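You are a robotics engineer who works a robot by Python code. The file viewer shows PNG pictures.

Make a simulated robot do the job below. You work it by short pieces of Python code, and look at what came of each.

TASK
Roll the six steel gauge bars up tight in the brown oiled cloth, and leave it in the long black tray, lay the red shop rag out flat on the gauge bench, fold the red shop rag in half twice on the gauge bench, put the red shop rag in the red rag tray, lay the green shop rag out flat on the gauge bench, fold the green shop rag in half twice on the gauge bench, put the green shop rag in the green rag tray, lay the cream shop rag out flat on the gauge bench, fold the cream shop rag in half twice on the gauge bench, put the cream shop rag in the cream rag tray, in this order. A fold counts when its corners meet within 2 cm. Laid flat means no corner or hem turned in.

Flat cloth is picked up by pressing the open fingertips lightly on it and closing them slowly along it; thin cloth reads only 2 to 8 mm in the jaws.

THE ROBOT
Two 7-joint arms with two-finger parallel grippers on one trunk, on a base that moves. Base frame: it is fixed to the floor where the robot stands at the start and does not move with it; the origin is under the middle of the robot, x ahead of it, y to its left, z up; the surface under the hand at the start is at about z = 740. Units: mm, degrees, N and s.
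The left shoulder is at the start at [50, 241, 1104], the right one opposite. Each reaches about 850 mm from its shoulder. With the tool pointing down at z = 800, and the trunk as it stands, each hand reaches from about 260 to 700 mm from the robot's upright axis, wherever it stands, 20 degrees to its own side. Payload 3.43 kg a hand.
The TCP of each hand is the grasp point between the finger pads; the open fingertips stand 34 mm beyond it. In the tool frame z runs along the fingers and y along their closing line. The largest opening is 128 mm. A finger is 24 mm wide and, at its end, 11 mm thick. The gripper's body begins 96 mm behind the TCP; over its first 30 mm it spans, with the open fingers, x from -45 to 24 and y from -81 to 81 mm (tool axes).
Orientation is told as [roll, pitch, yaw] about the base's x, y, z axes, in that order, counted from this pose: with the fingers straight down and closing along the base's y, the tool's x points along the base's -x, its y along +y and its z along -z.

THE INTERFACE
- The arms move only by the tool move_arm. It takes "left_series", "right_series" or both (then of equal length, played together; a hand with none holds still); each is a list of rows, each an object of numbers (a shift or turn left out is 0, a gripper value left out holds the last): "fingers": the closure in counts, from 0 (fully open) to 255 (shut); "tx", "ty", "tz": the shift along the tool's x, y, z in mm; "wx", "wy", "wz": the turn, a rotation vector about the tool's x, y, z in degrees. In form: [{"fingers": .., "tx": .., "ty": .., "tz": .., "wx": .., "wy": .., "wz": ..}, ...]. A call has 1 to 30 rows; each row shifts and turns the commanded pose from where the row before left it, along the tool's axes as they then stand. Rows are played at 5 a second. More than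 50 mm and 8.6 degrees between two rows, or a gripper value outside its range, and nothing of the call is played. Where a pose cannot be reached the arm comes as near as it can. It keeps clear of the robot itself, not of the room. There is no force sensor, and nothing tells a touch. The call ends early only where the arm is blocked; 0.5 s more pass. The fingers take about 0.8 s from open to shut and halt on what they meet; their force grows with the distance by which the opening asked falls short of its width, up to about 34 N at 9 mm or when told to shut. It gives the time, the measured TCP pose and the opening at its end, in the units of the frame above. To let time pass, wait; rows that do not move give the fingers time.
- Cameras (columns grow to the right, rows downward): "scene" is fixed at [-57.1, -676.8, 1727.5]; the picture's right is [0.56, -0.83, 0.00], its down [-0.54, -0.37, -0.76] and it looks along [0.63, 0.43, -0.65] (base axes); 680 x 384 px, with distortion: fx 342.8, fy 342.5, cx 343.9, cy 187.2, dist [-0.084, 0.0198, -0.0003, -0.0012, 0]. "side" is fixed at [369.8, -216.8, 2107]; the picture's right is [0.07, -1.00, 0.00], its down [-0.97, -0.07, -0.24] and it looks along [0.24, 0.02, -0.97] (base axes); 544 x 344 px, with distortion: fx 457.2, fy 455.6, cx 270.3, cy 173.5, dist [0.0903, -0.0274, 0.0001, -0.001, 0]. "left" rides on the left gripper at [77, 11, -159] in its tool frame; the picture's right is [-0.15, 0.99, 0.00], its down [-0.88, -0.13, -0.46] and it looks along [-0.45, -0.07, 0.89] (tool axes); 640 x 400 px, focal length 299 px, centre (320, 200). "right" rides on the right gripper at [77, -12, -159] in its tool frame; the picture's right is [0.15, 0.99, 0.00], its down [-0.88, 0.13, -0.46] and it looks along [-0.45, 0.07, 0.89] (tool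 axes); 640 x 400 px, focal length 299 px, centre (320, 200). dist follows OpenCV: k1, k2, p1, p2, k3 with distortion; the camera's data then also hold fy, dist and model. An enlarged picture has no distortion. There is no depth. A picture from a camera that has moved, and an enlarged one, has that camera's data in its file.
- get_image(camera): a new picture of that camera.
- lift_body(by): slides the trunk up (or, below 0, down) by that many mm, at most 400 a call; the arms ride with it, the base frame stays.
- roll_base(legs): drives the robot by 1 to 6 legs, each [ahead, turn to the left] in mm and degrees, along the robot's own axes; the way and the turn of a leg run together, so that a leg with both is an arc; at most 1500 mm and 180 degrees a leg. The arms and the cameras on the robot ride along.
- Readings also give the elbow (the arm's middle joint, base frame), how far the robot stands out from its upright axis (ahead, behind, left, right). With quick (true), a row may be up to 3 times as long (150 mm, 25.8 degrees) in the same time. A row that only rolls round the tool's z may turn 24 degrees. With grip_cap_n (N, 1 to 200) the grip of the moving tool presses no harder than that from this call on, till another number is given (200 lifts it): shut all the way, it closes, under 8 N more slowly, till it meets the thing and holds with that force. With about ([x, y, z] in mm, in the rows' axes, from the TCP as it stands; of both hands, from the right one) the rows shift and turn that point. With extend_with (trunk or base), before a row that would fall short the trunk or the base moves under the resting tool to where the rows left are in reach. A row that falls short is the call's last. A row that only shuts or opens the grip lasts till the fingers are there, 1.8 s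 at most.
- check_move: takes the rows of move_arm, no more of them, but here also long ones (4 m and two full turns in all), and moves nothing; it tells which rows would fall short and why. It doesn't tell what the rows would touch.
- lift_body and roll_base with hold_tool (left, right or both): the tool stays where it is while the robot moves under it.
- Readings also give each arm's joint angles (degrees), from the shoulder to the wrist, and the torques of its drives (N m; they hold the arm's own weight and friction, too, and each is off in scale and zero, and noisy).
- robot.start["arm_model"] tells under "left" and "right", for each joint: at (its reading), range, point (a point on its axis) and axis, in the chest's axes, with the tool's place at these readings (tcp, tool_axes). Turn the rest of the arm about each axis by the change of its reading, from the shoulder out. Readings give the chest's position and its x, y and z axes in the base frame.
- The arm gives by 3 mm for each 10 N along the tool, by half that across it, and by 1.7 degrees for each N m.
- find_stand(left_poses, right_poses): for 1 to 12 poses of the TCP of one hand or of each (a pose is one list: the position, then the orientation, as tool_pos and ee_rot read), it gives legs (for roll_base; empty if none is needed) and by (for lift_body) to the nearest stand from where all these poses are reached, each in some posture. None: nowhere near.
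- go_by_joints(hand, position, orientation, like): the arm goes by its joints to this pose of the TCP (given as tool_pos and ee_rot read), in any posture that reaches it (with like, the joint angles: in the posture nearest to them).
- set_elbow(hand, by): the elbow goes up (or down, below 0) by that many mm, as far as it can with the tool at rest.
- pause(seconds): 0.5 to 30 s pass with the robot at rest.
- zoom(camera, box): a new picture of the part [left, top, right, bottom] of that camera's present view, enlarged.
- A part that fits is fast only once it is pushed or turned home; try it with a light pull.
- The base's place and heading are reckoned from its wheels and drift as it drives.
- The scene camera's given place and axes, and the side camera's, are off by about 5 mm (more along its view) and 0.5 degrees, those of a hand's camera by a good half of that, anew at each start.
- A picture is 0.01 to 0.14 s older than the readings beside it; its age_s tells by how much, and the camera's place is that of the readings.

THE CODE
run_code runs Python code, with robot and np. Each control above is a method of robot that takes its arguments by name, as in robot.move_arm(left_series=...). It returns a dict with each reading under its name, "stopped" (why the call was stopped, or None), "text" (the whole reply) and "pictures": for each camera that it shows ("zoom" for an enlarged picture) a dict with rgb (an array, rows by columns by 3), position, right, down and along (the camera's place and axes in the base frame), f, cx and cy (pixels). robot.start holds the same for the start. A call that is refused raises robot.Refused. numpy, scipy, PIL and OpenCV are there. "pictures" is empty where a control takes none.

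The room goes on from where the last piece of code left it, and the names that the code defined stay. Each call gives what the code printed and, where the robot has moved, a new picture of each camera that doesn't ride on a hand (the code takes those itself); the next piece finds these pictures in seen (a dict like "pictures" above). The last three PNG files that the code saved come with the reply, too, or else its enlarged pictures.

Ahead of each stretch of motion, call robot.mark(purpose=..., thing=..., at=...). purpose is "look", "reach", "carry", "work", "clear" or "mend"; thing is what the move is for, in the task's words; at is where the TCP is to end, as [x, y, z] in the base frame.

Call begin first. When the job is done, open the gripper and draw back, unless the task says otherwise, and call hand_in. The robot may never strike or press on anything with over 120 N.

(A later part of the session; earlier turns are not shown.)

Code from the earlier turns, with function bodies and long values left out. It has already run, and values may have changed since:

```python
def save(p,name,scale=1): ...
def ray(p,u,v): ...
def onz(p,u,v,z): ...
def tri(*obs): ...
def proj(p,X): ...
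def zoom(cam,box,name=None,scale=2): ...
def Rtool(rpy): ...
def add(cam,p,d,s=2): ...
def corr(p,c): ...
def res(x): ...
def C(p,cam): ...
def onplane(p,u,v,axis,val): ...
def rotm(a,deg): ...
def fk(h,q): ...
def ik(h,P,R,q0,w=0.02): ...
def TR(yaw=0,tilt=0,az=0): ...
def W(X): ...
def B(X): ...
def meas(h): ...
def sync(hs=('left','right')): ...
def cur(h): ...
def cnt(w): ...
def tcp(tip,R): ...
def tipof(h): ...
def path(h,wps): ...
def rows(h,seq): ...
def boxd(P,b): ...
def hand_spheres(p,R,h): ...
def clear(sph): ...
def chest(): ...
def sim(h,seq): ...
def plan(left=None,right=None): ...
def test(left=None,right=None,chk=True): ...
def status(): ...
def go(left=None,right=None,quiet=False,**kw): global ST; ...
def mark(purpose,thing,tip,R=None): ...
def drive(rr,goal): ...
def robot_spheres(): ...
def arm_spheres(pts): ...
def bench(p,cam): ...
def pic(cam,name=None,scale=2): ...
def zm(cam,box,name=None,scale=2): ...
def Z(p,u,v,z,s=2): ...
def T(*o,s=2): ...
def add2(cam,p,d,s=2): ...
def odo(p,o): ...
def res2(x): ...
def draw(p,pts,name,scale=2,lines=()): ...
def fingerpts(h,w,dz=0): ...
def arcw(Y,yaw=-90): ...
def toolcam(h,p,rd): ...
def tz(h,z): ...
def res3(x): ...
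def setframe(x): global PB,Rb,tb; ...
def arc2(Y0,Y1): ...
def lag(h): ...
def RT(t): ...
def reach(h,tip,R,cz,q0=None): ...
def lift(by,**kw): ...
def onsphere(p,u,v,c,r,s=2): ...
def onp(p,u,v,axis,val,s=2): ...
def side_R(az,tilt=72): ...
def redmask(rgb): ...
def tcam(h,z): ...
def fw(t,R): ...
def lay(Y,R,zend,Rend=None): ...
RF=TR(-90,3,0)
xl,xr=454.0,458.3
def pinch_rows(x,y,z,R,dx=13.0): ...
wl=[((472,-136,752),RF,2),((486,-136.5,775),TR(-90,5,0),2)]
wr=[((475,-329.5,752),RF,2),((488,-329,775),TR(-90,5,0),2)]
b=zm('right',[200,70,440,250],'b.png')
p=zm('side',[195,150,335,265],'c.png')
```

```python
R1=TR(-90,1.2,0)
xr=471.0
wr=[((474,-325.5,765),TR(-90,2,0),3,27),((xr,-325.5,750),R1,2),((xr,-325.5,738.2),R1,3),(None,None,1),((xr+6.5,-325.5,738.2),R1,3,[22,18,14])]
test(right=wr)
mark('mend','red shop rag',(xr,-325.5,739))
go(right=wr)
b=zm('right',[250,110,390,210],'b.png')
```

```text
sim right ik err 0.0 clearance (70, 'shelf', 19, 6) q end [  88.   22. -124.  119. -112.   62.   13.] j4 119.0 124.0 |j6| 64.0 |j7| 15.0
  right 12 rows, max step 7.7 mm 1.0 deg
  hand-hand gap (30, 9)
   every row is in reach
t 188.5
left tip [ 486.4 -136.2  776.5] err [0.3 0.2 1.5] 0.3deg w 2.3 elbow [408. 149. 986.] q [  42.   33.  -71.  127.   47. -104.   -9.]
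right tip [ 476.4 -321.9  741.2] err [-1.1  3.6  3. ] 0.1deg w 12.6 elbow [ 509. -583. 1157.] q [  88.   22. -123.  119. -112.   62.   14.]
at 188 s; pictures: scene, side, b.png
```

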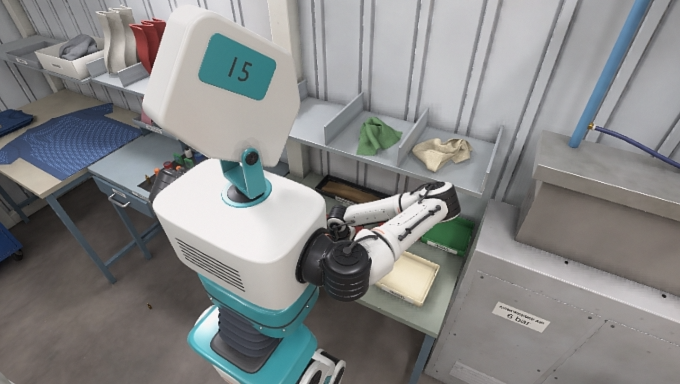

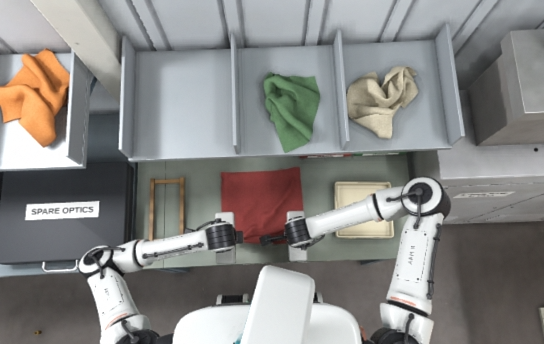

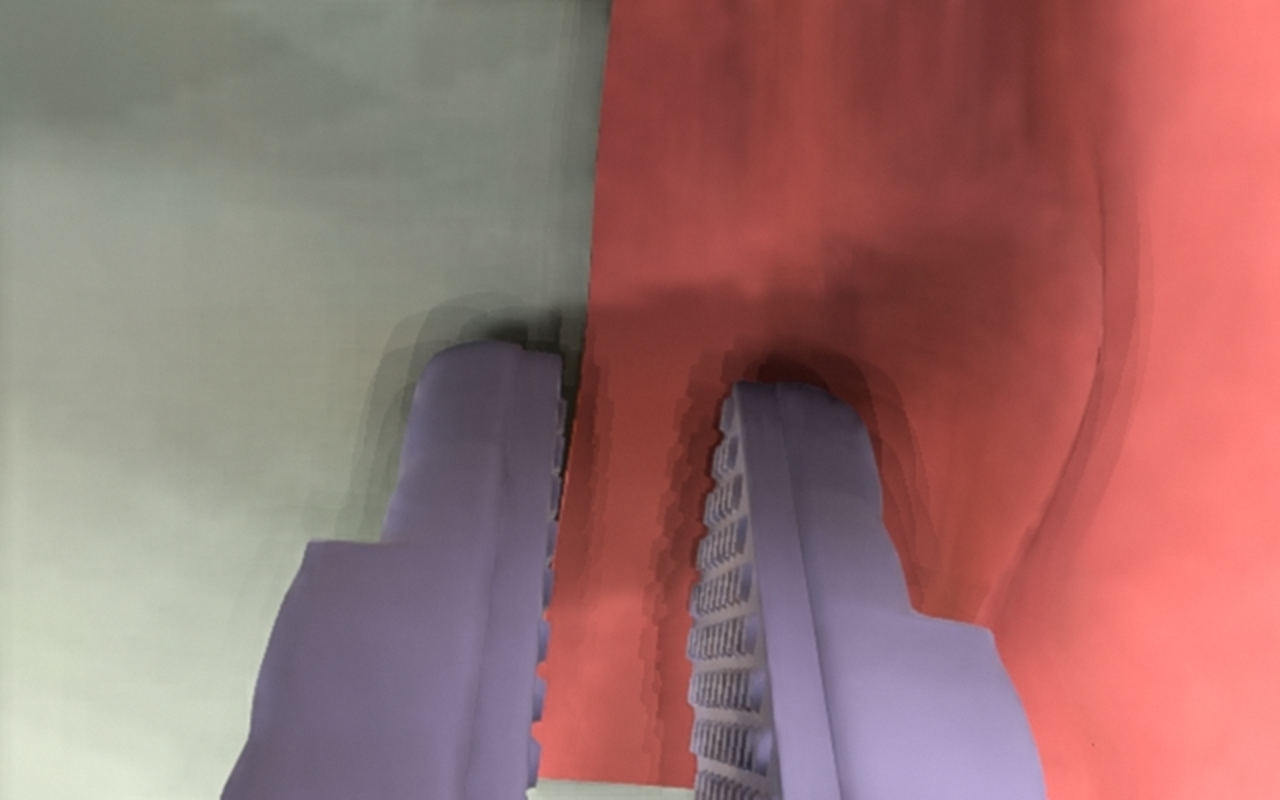

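```python
for uv in [(612,0),(597,170),(588,320),(575,420),(560,530),(540,778),(690,787)]: print(uv,Z(b,*uv,741.5))
print(fingerpts('right',12.6,0))
pr=pic('right','a.png')
p=zm('side',[245,220,305,270],'c.png')
```

```text
(612, 0) [ 468.  -281.5  741.5]
(597, 170) [ 468.7 -294.8  741.5]
(588, 320) [ 469.6 -307.2  741.5]
(575, 420) [ 469.7 -315.9  741.5]
(560, 530) [ 469.7 -326.   741.5]
(540, 778) [ 471.1 -350.3  741.5]
(690, 787) [ 484.7 -349.5  741.5]
[array([ 471.2, -337.5,  738.1]), array([ 460.2, -337.5,  737.8]), array([ 483.8, -337.5,  738.3]), array([ 494.8, -337.5,  738.6]), array([ 471.2, -313.5,  738.1]), array([ 460.2, -313.5,  737.8]), array([ 483.8, -313.5,  738.3]), array([ 494.8, -313.5,  738.6])]
at 188 s; pictures: a.png, c.png
```

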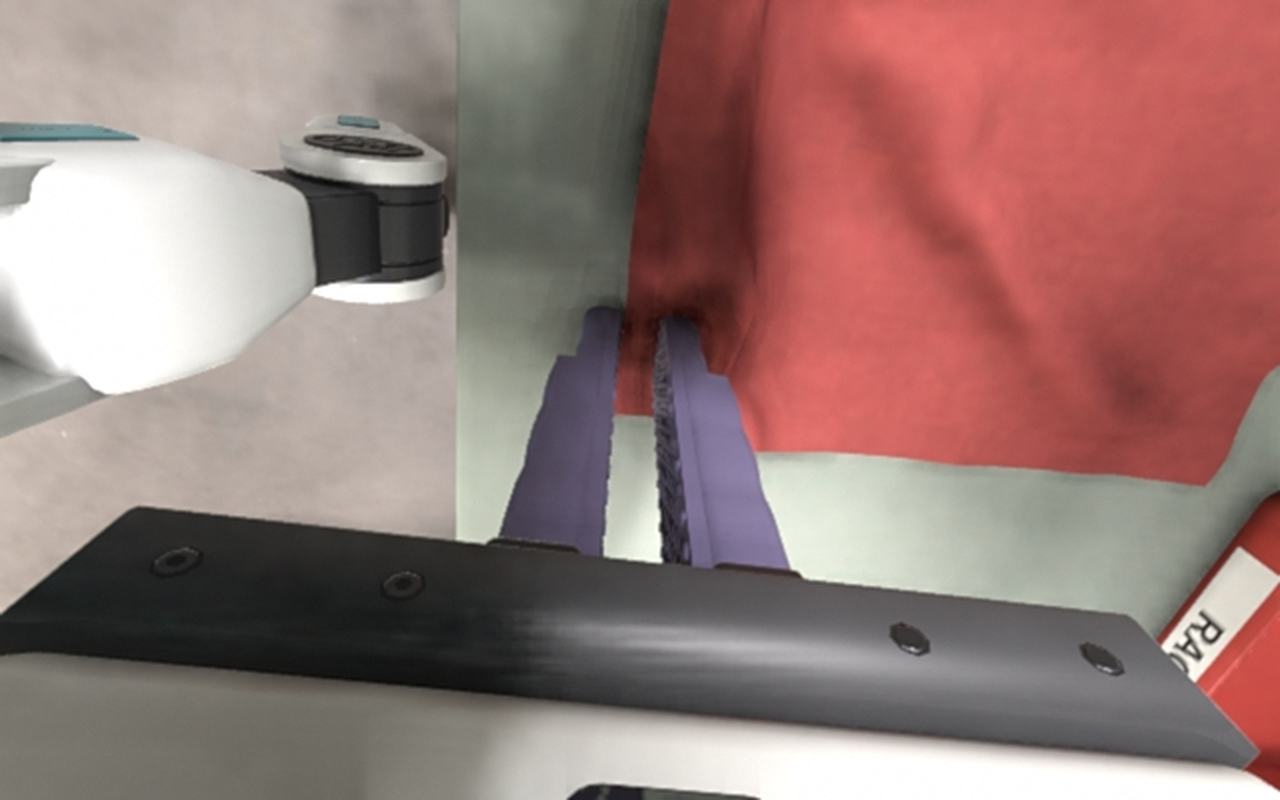

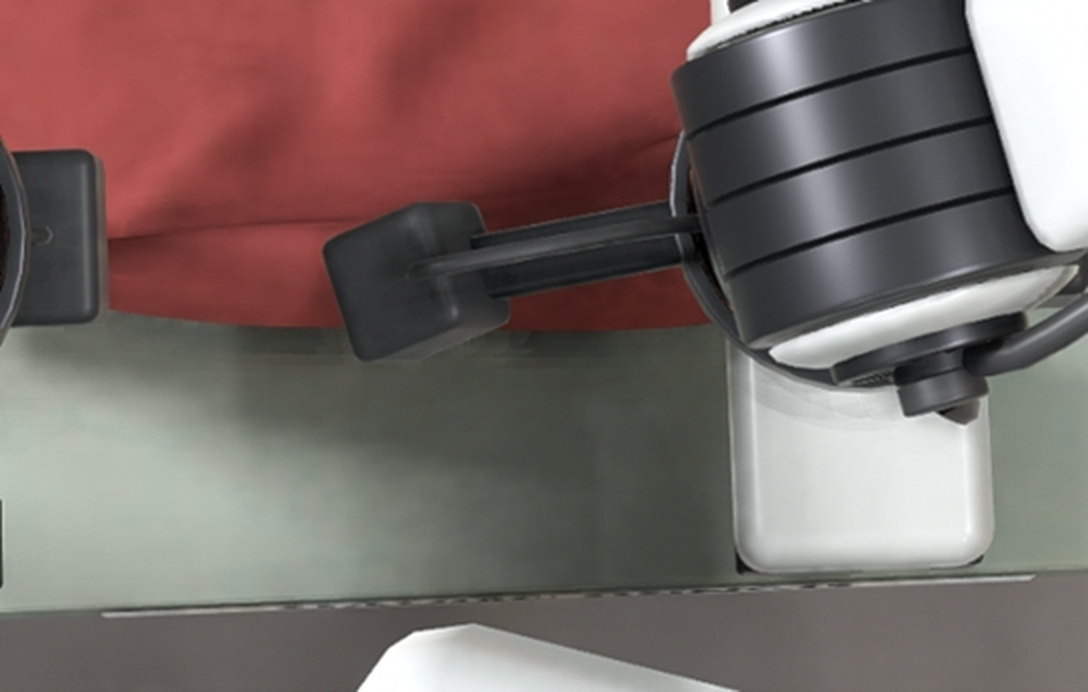

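```python
wr=[((xr+13,-325.5,738.8),TR(-90,3,0),4,[10,7,4,0]),(None,None,2)]
go(right=wr)
b=zm('right',[250,110,390,210],'b.png')
```

```text
t 189.7
left tip [ 486.4 -136.2  776.6] err [0.3 0.2 1.6] 0.3deg w 2.3 elbow [408. 149. 986.] q [  42.   33.  -71.  127.   47. -104.   -9.]
right tip [ 480.7 -324.   741.2] err [-2.9  1.6  2.4] 0.9deg w 6.0 elbow [ 510. -582. 1159.] q [  89.   21. -124.  119. -112.   62.   15.]
at 190 s; pictures: scene, side, b.png
```

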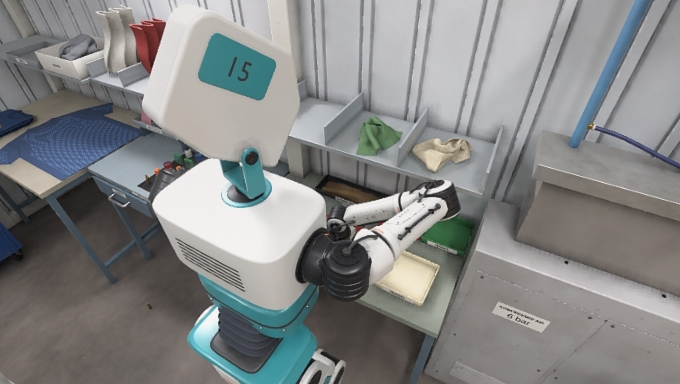

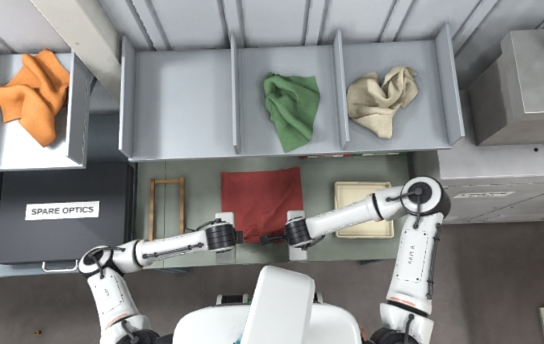

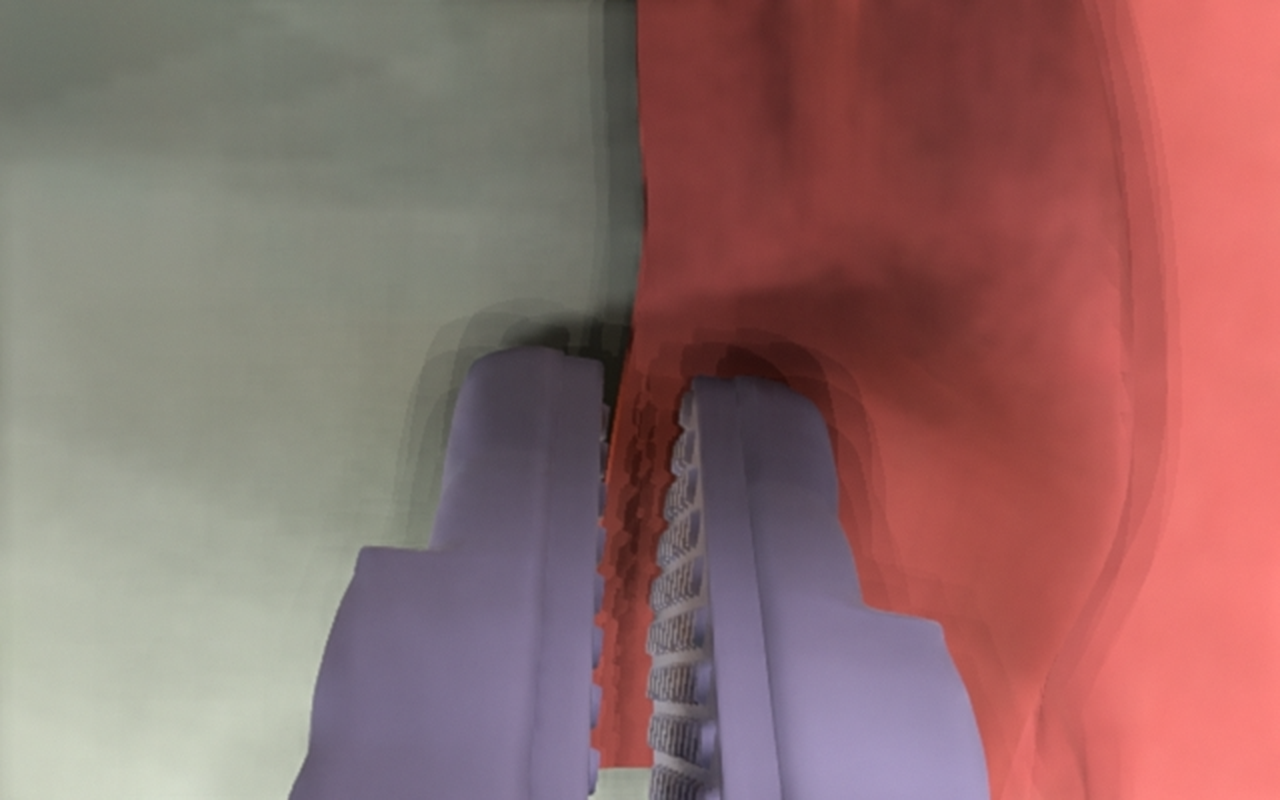

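```python
R3=TR(-90,3,0)
wr=[((480,-325.5,739.5),R3,2,[8,11]),((478,-325.5,744.5),R3,2,10)]
mark('mend','red shop rag',(478,-325.5,739))
go(right=wr)
b=zm('right',[250,110,390,210],'b.png')
c=zm('left',[270,120,370,200],'c.png')
```

```text
t 191.1
left tip [ 486.7 -136.2  776.5] err [0.7 0.2 1.5] 0.2deg w 2.3 elbow [408. 149. 986.] q [  42.   33.  -71.  127.   47. -104.   -9.]
right tip [ 477.6 -324.7  745.2] err [-0.3  0.7  0.7] 0.2deg w 9.9 elbow [ 506. -582. 1162.] q [  89.   22. -124.  121. -113.   63.   16.]
at 191 s; pictures: scene, side, b.png, c.png
```

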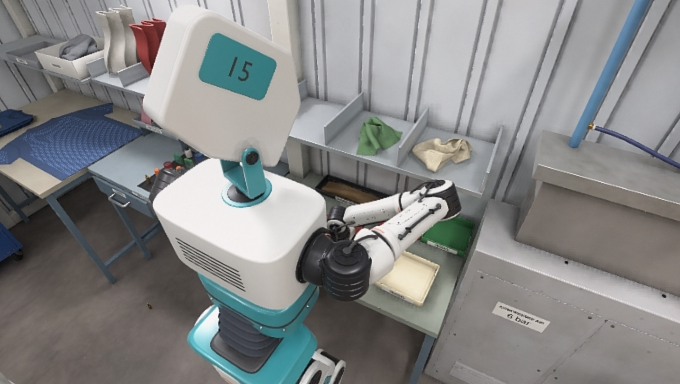

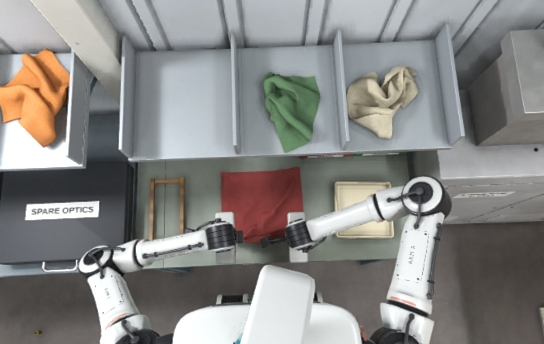

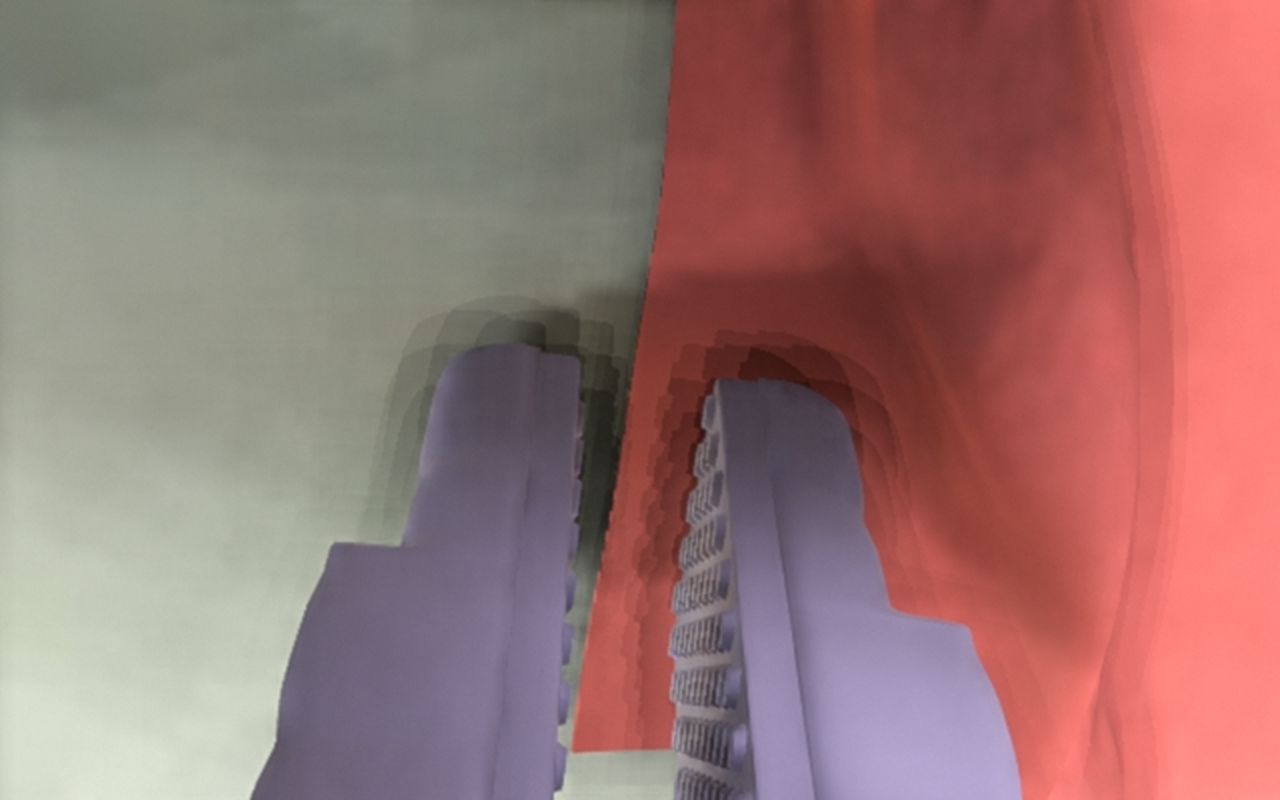

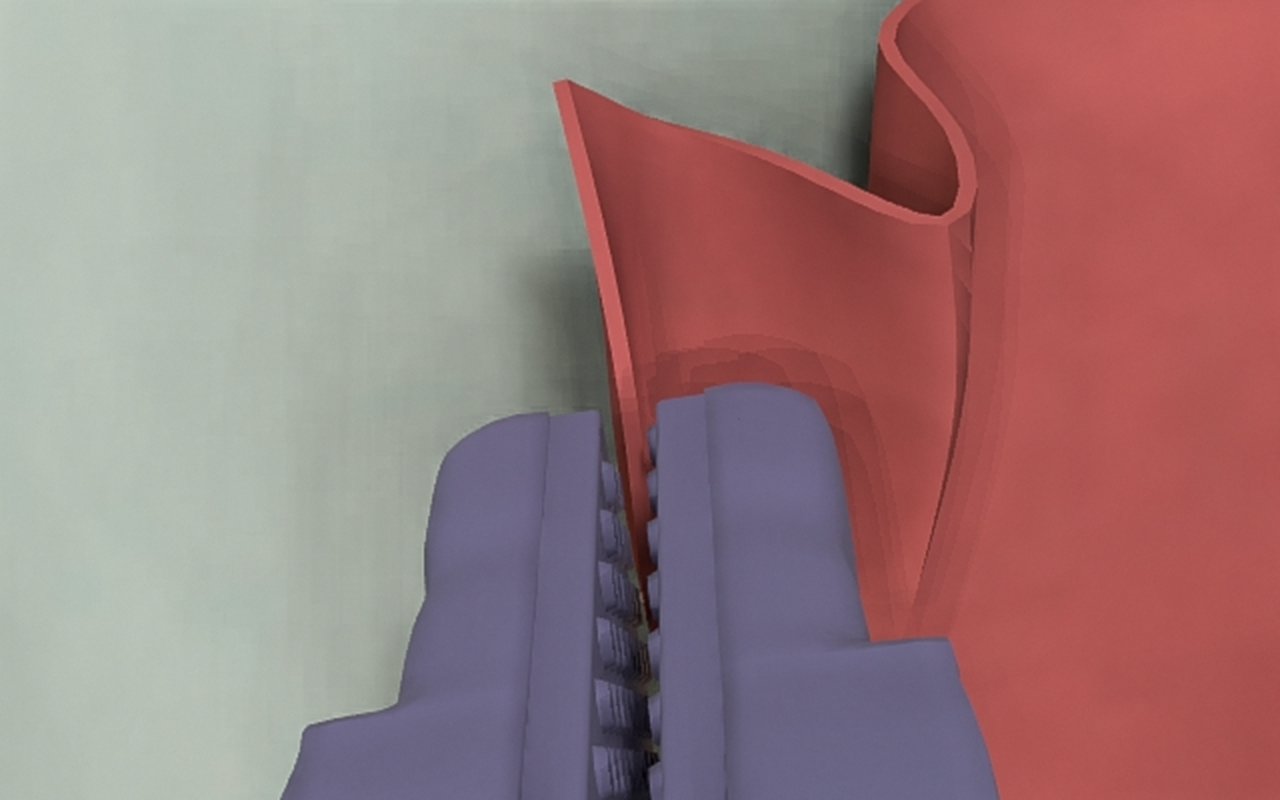

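```python
wr=[((476,-325.5,738.0),R3,3),(None,None,1),((480,-325.5,738.0),R3,3,[7,4,0]),(None,None,2)]
go(right=wr)
b=zm('right',[250,110,390,210],'b.png')
```

```text
t 193.0
left tip [ 486.4 -136.2  776.5] err [0.3 0.2 1.5] 0.3deg w 2.3 elbow [408. 149. 986.] q [  42.   33.  -71.  127.   47. -104.   -9.]
right tip [ 477.6 -322.2  742.2] err [-2.3  3.3  4.2] 0.5deg w 0.2 elbow [ 508. -581. 1161.] q [  88.   21. -124.  120. -114.   62.   16.]
at 193 s; pictures: scene, side, b.png
```

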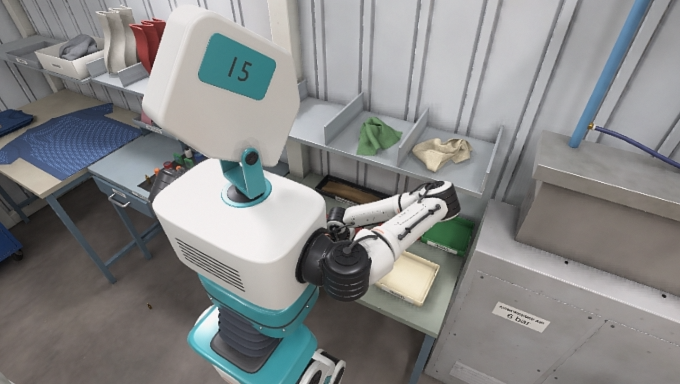

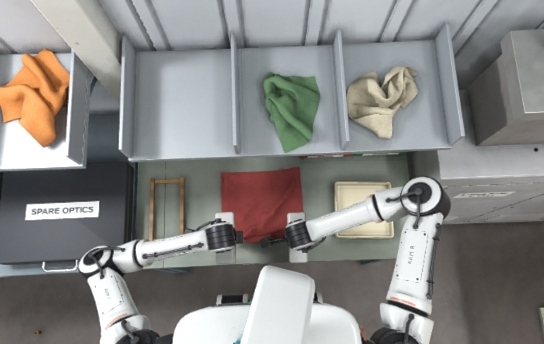

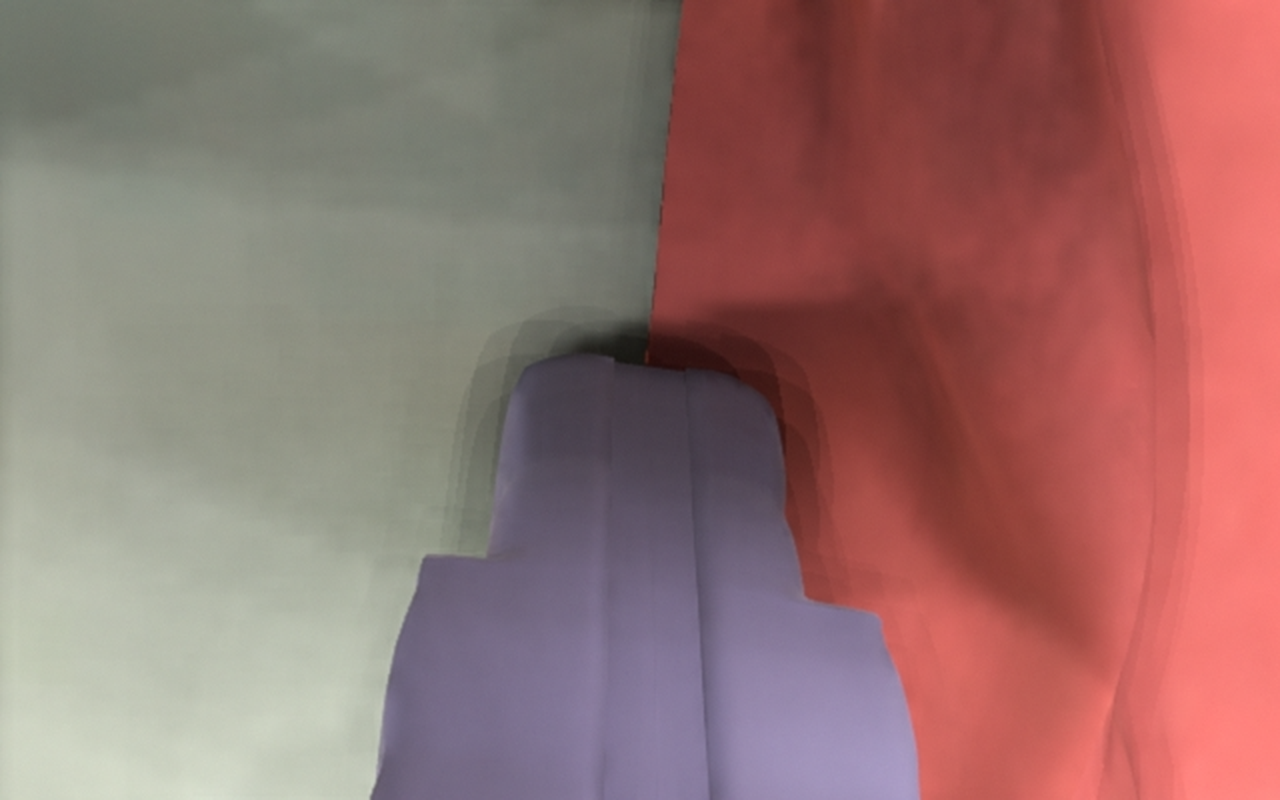

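```python
R1=TR(-90,1.5,0)
wr=[((461,-326.5,739.0),R3,4),((461,-326.5,748),R3,2,[6,16]),((470,-328,750),R1,3,[26,35,35])]
go(right=wr)
b=zm('right',[240,110,420,230],'b.png')
```

```text
t 195.3
left tip [ 486.7 -136.2  776.5] err [0.7 0.2 1.5] 0.2deg w 2.3 elbow [408. 149. 986.] q [  42.   33.  -71.  127.   47. -104.   -9.]
right tip [ 469.4 -327.5  750.3] err [-0.7  0.4  0.3] 0.6deg w 35.5 elbow [ 510. -588. 1165.] q [  89.   23. -123.  122. -112.   63.   15.]
at 195 s; pictures: scene, side, b.png
```

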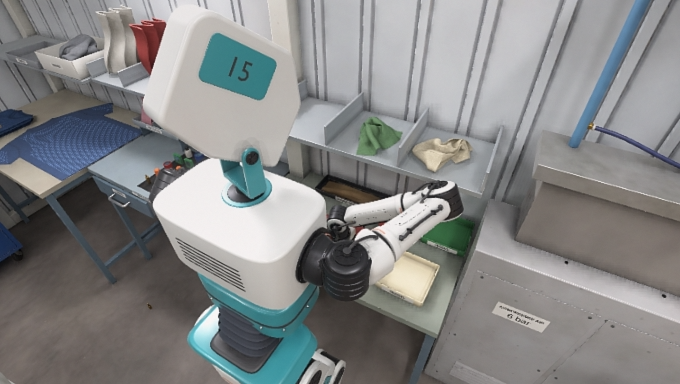

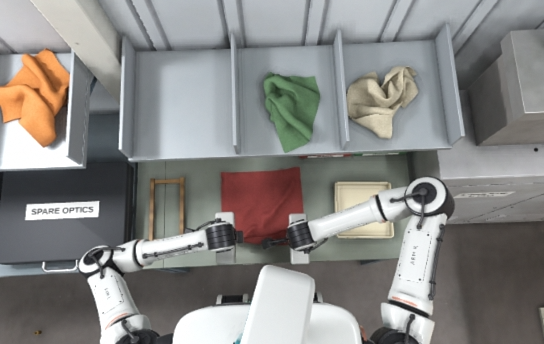

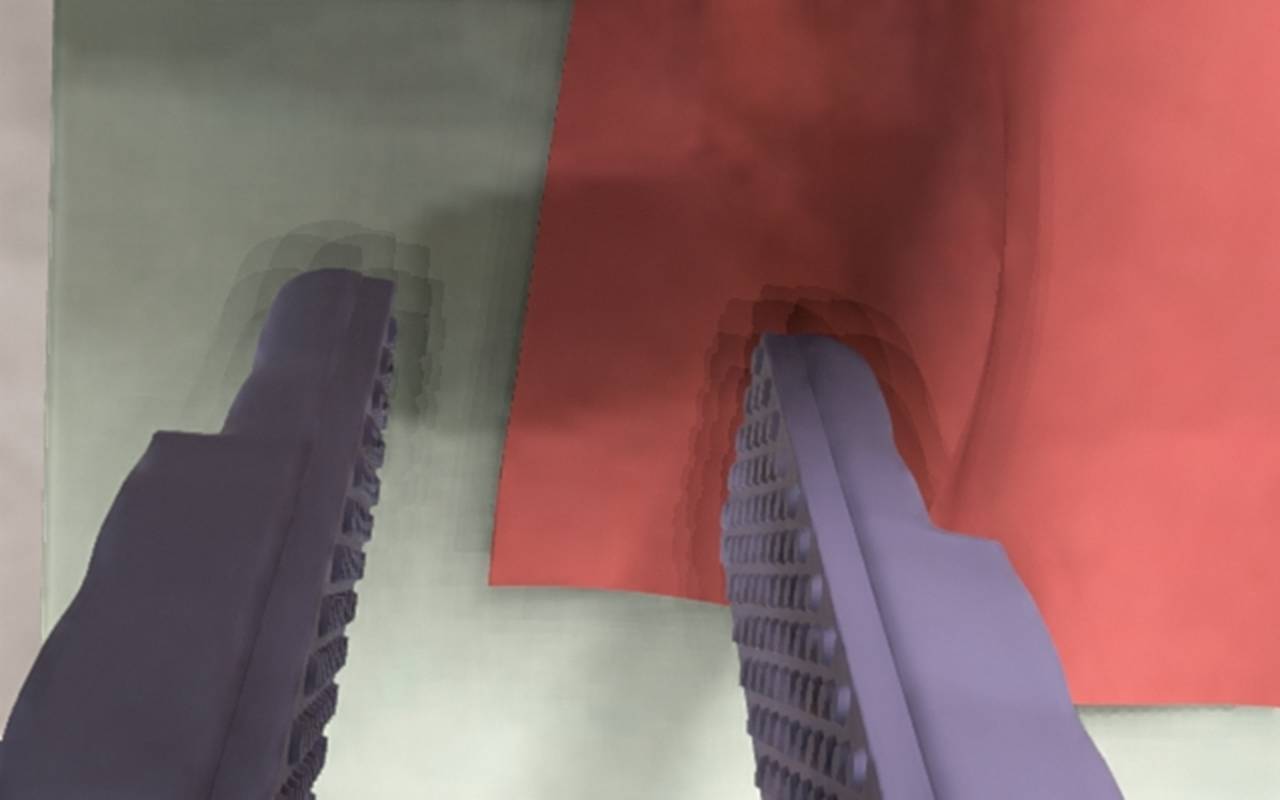

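```python
for uv in [(575,0),(545,180),(527,300),(508,440),(490,585),(620,590),(725,603),(1000,260),(1080,703),(1275,706)]: print(uv,Z(b,*uv,741.5))
```

```text
(575, 0) [ 465.  -287.5  741.5]
(545, 180) [ 464.5 -305.6  741.5]
(527, 300) [ 464.3 -318.5  741.5]
(508, 440) [ 464.3 -334.5  741.5]
(490, 585) [ 464.5 -352.2  741.5]
(620, 590) [ 479.1 -351.   741.5]
(725, 603) [ 491.2 -351.2  741.5]
(1000, 260) [ 512.9 -307.8  741.5]
(1080, 703) [ 535.  -359.1  741.5]
(1275, 706) [ 558.1 -356.6  741.5]
at 195 s; pictures: none, as the robot has not moved
```

```python
xr=476.2
wr=[((xr,-327,748),R1,1,35),((xr,-327,738.2),R1,3),(None,None,1),((xr+16,-327,738.2),R1,7,[30,25,20,15,10,5,0]),(None,None,2)]
go(right=wr)
b=zm('right',[240,110,420,230],'b.png')
```

```text
t 198.7
left tip [ 486.5 -136.3  776.6] err [0.4 0.1 1.6] 0.3deg w 2.3 elbow [410. 152. 984.] q [  42.   33.  -71.  126.   47. -104.   -9.]
right tip [ 489.6 -323.8  742. ] err [-2.4  3.3  3.8] 0.6deg w 2.1 elbow [ 512. -582. 1163.] q [  88.   22. -123.  117. -110.   61.   11.]
at 199 s; pictures: scene, side, b.png
```

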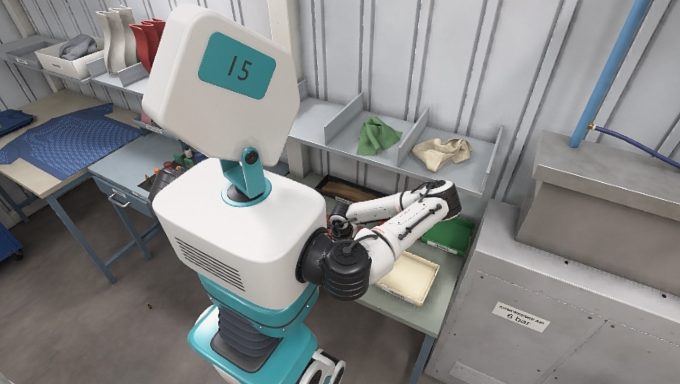

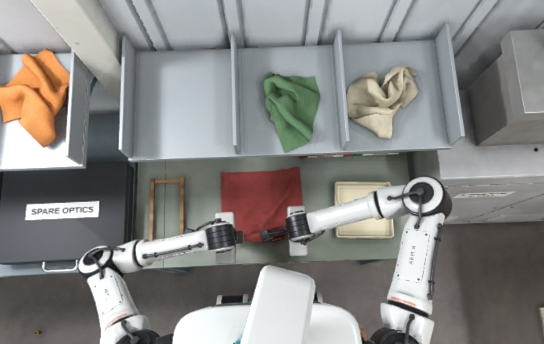

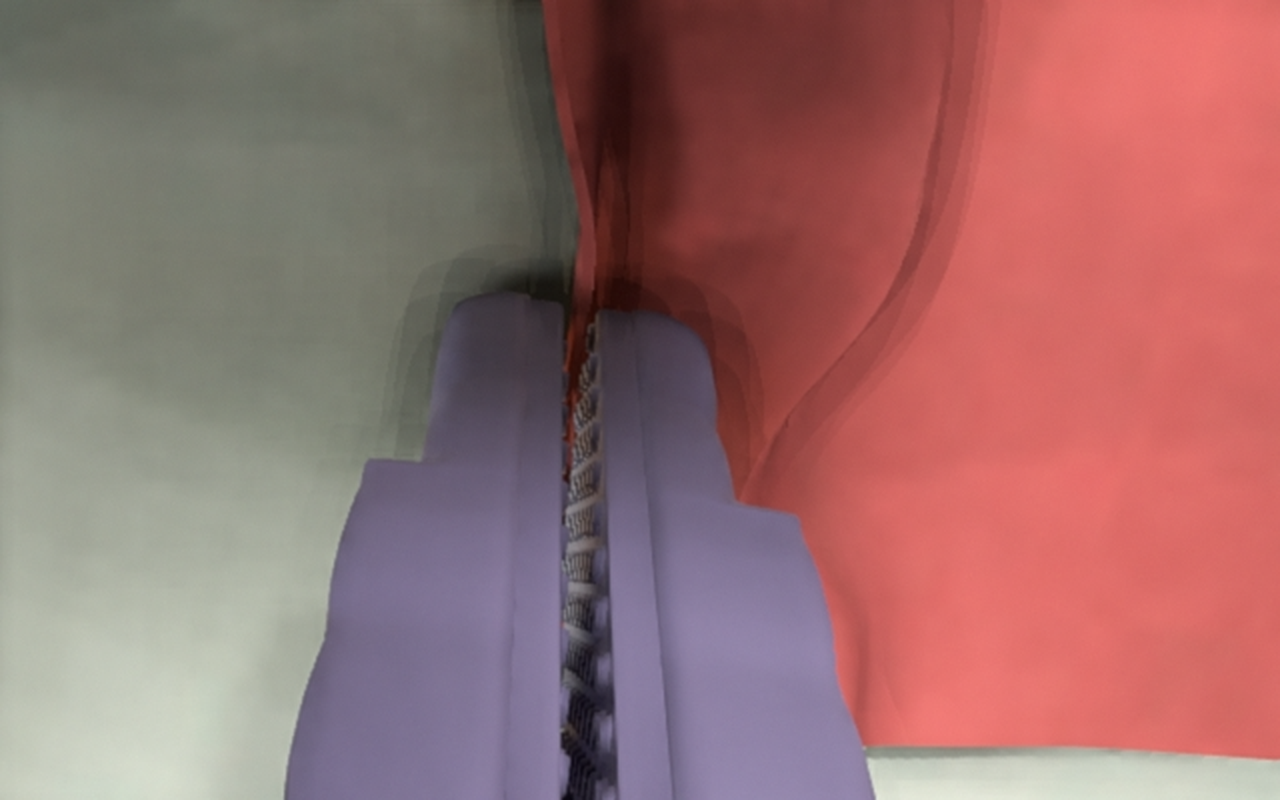

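```python
def Rt(t): return TR(-90,t,0)
wl=[((488,-135.5,780),Rt(5),2),((510,-135,813),Rt(8),3),((552,-134.5,842),Rt(12),3),((608,-134.5,835),Rt(17),3),((662,-134.5,792),Rt(20),4),((690,-134.5,756),Rt(20),3)]
wr=[((495,-327.5,758),Rt(4),2),((512,-329,792),Rt(8),3),((550,-329.5,821),Rt(12),3),((598,-329.5,820),Rt(15),3),((648,-329.5,786),Rt(17),4),((674,-329.5,756),Rt(17),3)]
test(left=wl,right=wr)
```

```text
sim left ik err 0.0 clearance (45, 'shelf', 29, 13) q end [ 50.  27. -70.  97.  38. -84. -27.] j4 97.0 128.0 |j6| 108.0 |j7| 27.0
 sim right ik err 0.0 clearance (32, 'shelf', 26, 17) q end [  90.   20. -122.   95. -113.   56.   -3.] j4 95.0 124.0 |j6| 66.0 |j7| 15.0
  left 18 rows, max step 19.1 mm 1.7 deg
  right 18 rows, max step 17.1 mm 1.3 deg
  hand-hand gap (31, 0)
   every row is in reach
at 199 s; pictures: scene, side
```

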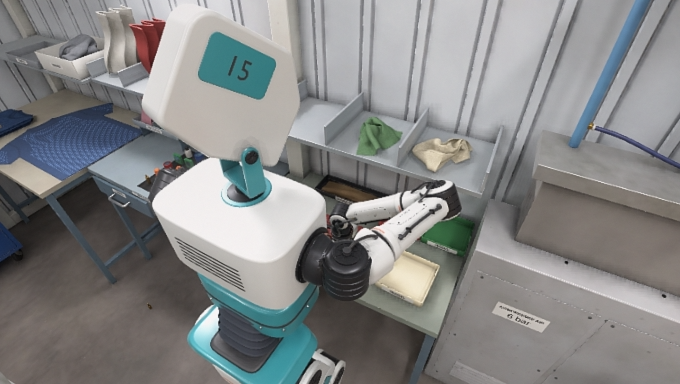

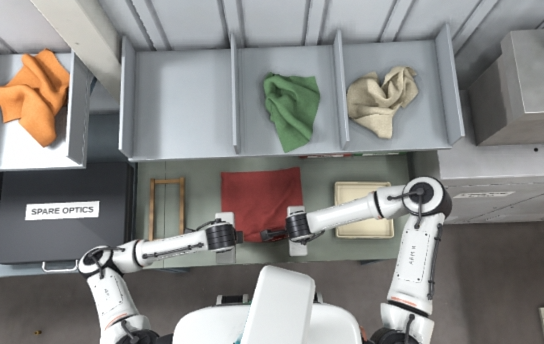

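```python
mark('work','red shop rag',(690,-135,750))
go(left=wl,right=wr)
a=pic('left','a.png')
b=pic('right','b.png')
p=zm('side',[195,150,335,265],'c.png')
```

```text
t 203.0
left tip [ 690.3 -134.9  757.8] err [ 0.2 -0.4  1.8] 0.2deg w 2.3 elbow [ 458.  134. 1032.] q [ 56.  29. -78.  96.  42. -80. -23.]
right tip [ 673.8 -329.4  755.6] err [-0.2  0.1 -0.4] 0.3deg w 1.9 elbow [ 512. -571. 1175.] q [  90.   20. -122.   95. -113.   56.   -3.]
at 203 s; pictures: scene, side, a.png, b.png, c.png
```

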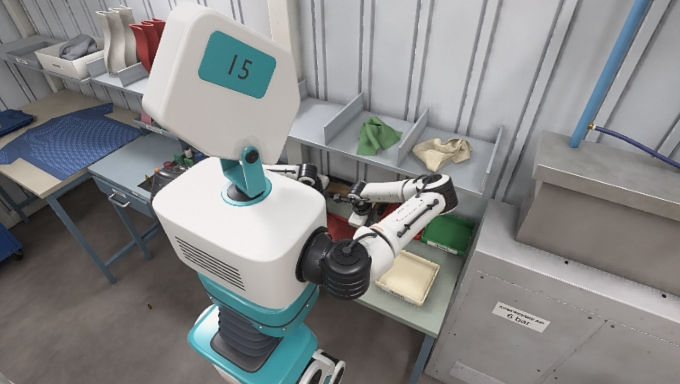

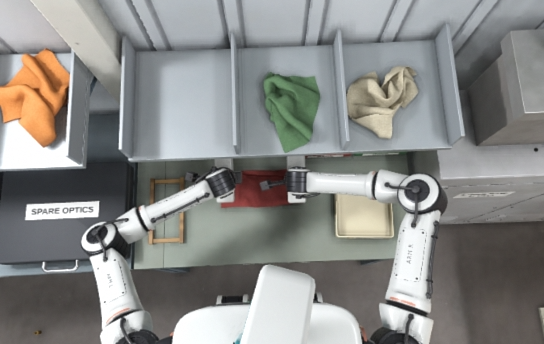

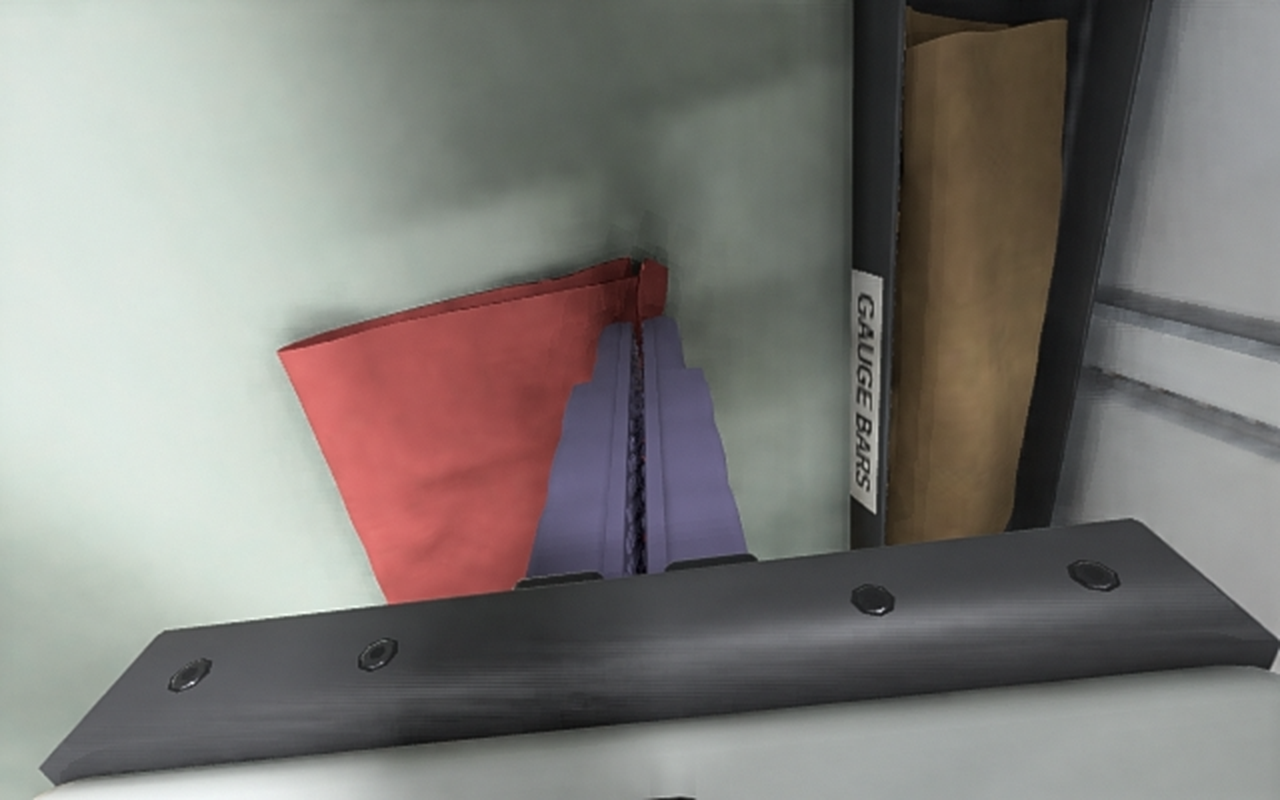

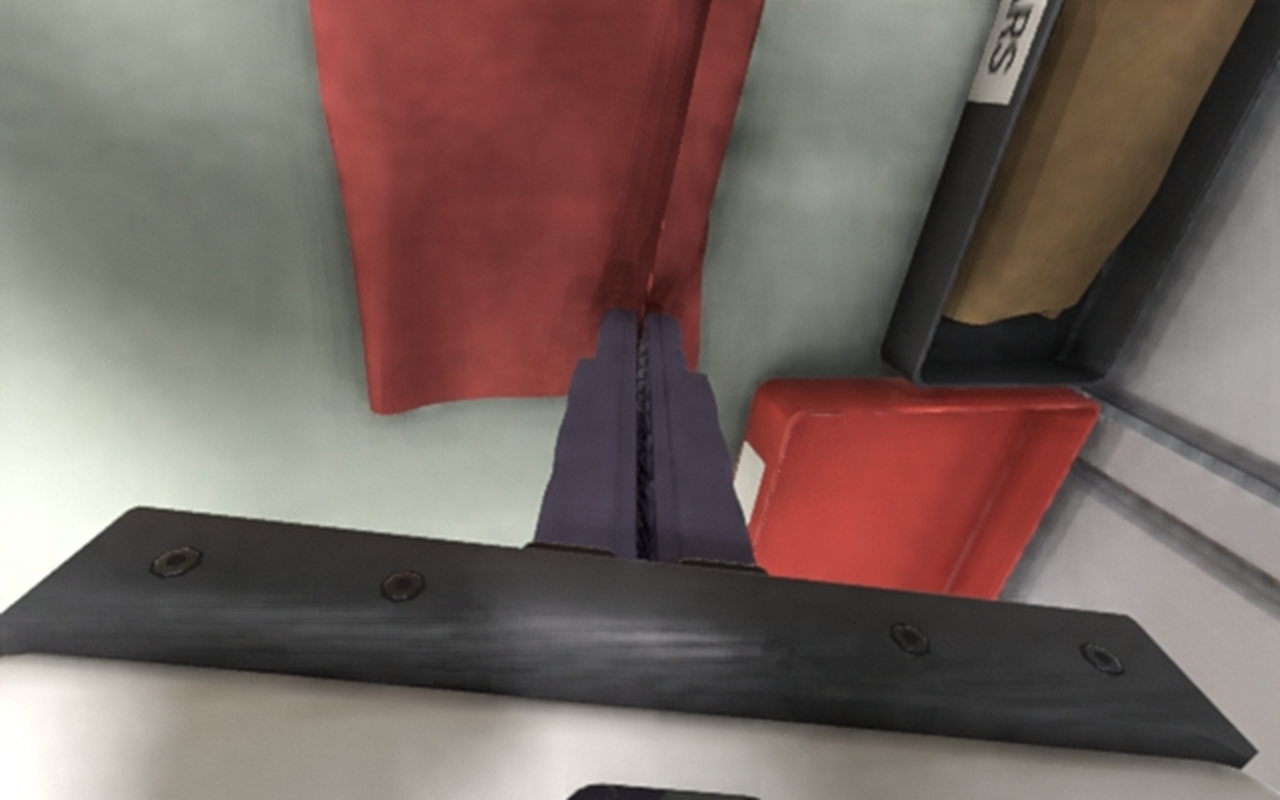

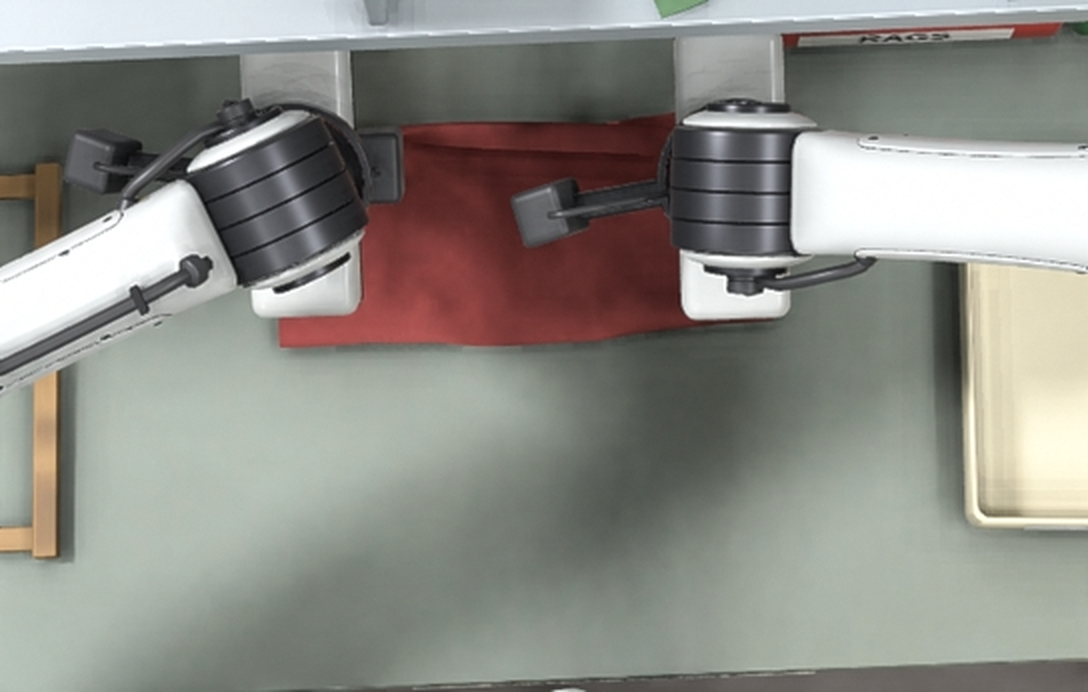

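```python
a2=zm('left',[270,105,370,185],'a.png')
b2=zm('right',[270,90,390,210],'b.png')
print('left far corner',Z(a,667,265,742),'fold L',Z(a,278,351,744), Z(p,280,347,744))
print('right far edge',Z(b,700,350,742),Z(b,705,250,742),Z(b,735,100,742),'fold R',Z(b,372,408,748))
print([Z(p,*uv,742) for uv in [(420,123),(550,122),(660,115)]],[Z(p,*uv,752) for uv in [(420,143),(550,152),(660,155)]])
```

```text
left far corner [ 709.7 -113.3  742. ] fold L [ 582.2 -109.5  744. ] [ 584.8 -106.9  744. ]
right far edge [ 702.3 -338.1  742. ] [ 696.5 -299.9  742. ] [ 696.9 -252.2  742. ] fold R [ 586.2 -357.8  748. ]
[array([ 700.1, -180.5,  742. ]), array([ 698.1, -247.9,  742. ]), array([ 699.7, -305. ,  742. ])] [array([ 686.9, -180.8,  752. ]), array([ 679.6, -247.4,  752. ]), array([ 675.9, -303.7,  752. ])]
at 203 s; pictures: a.png, b.png
```

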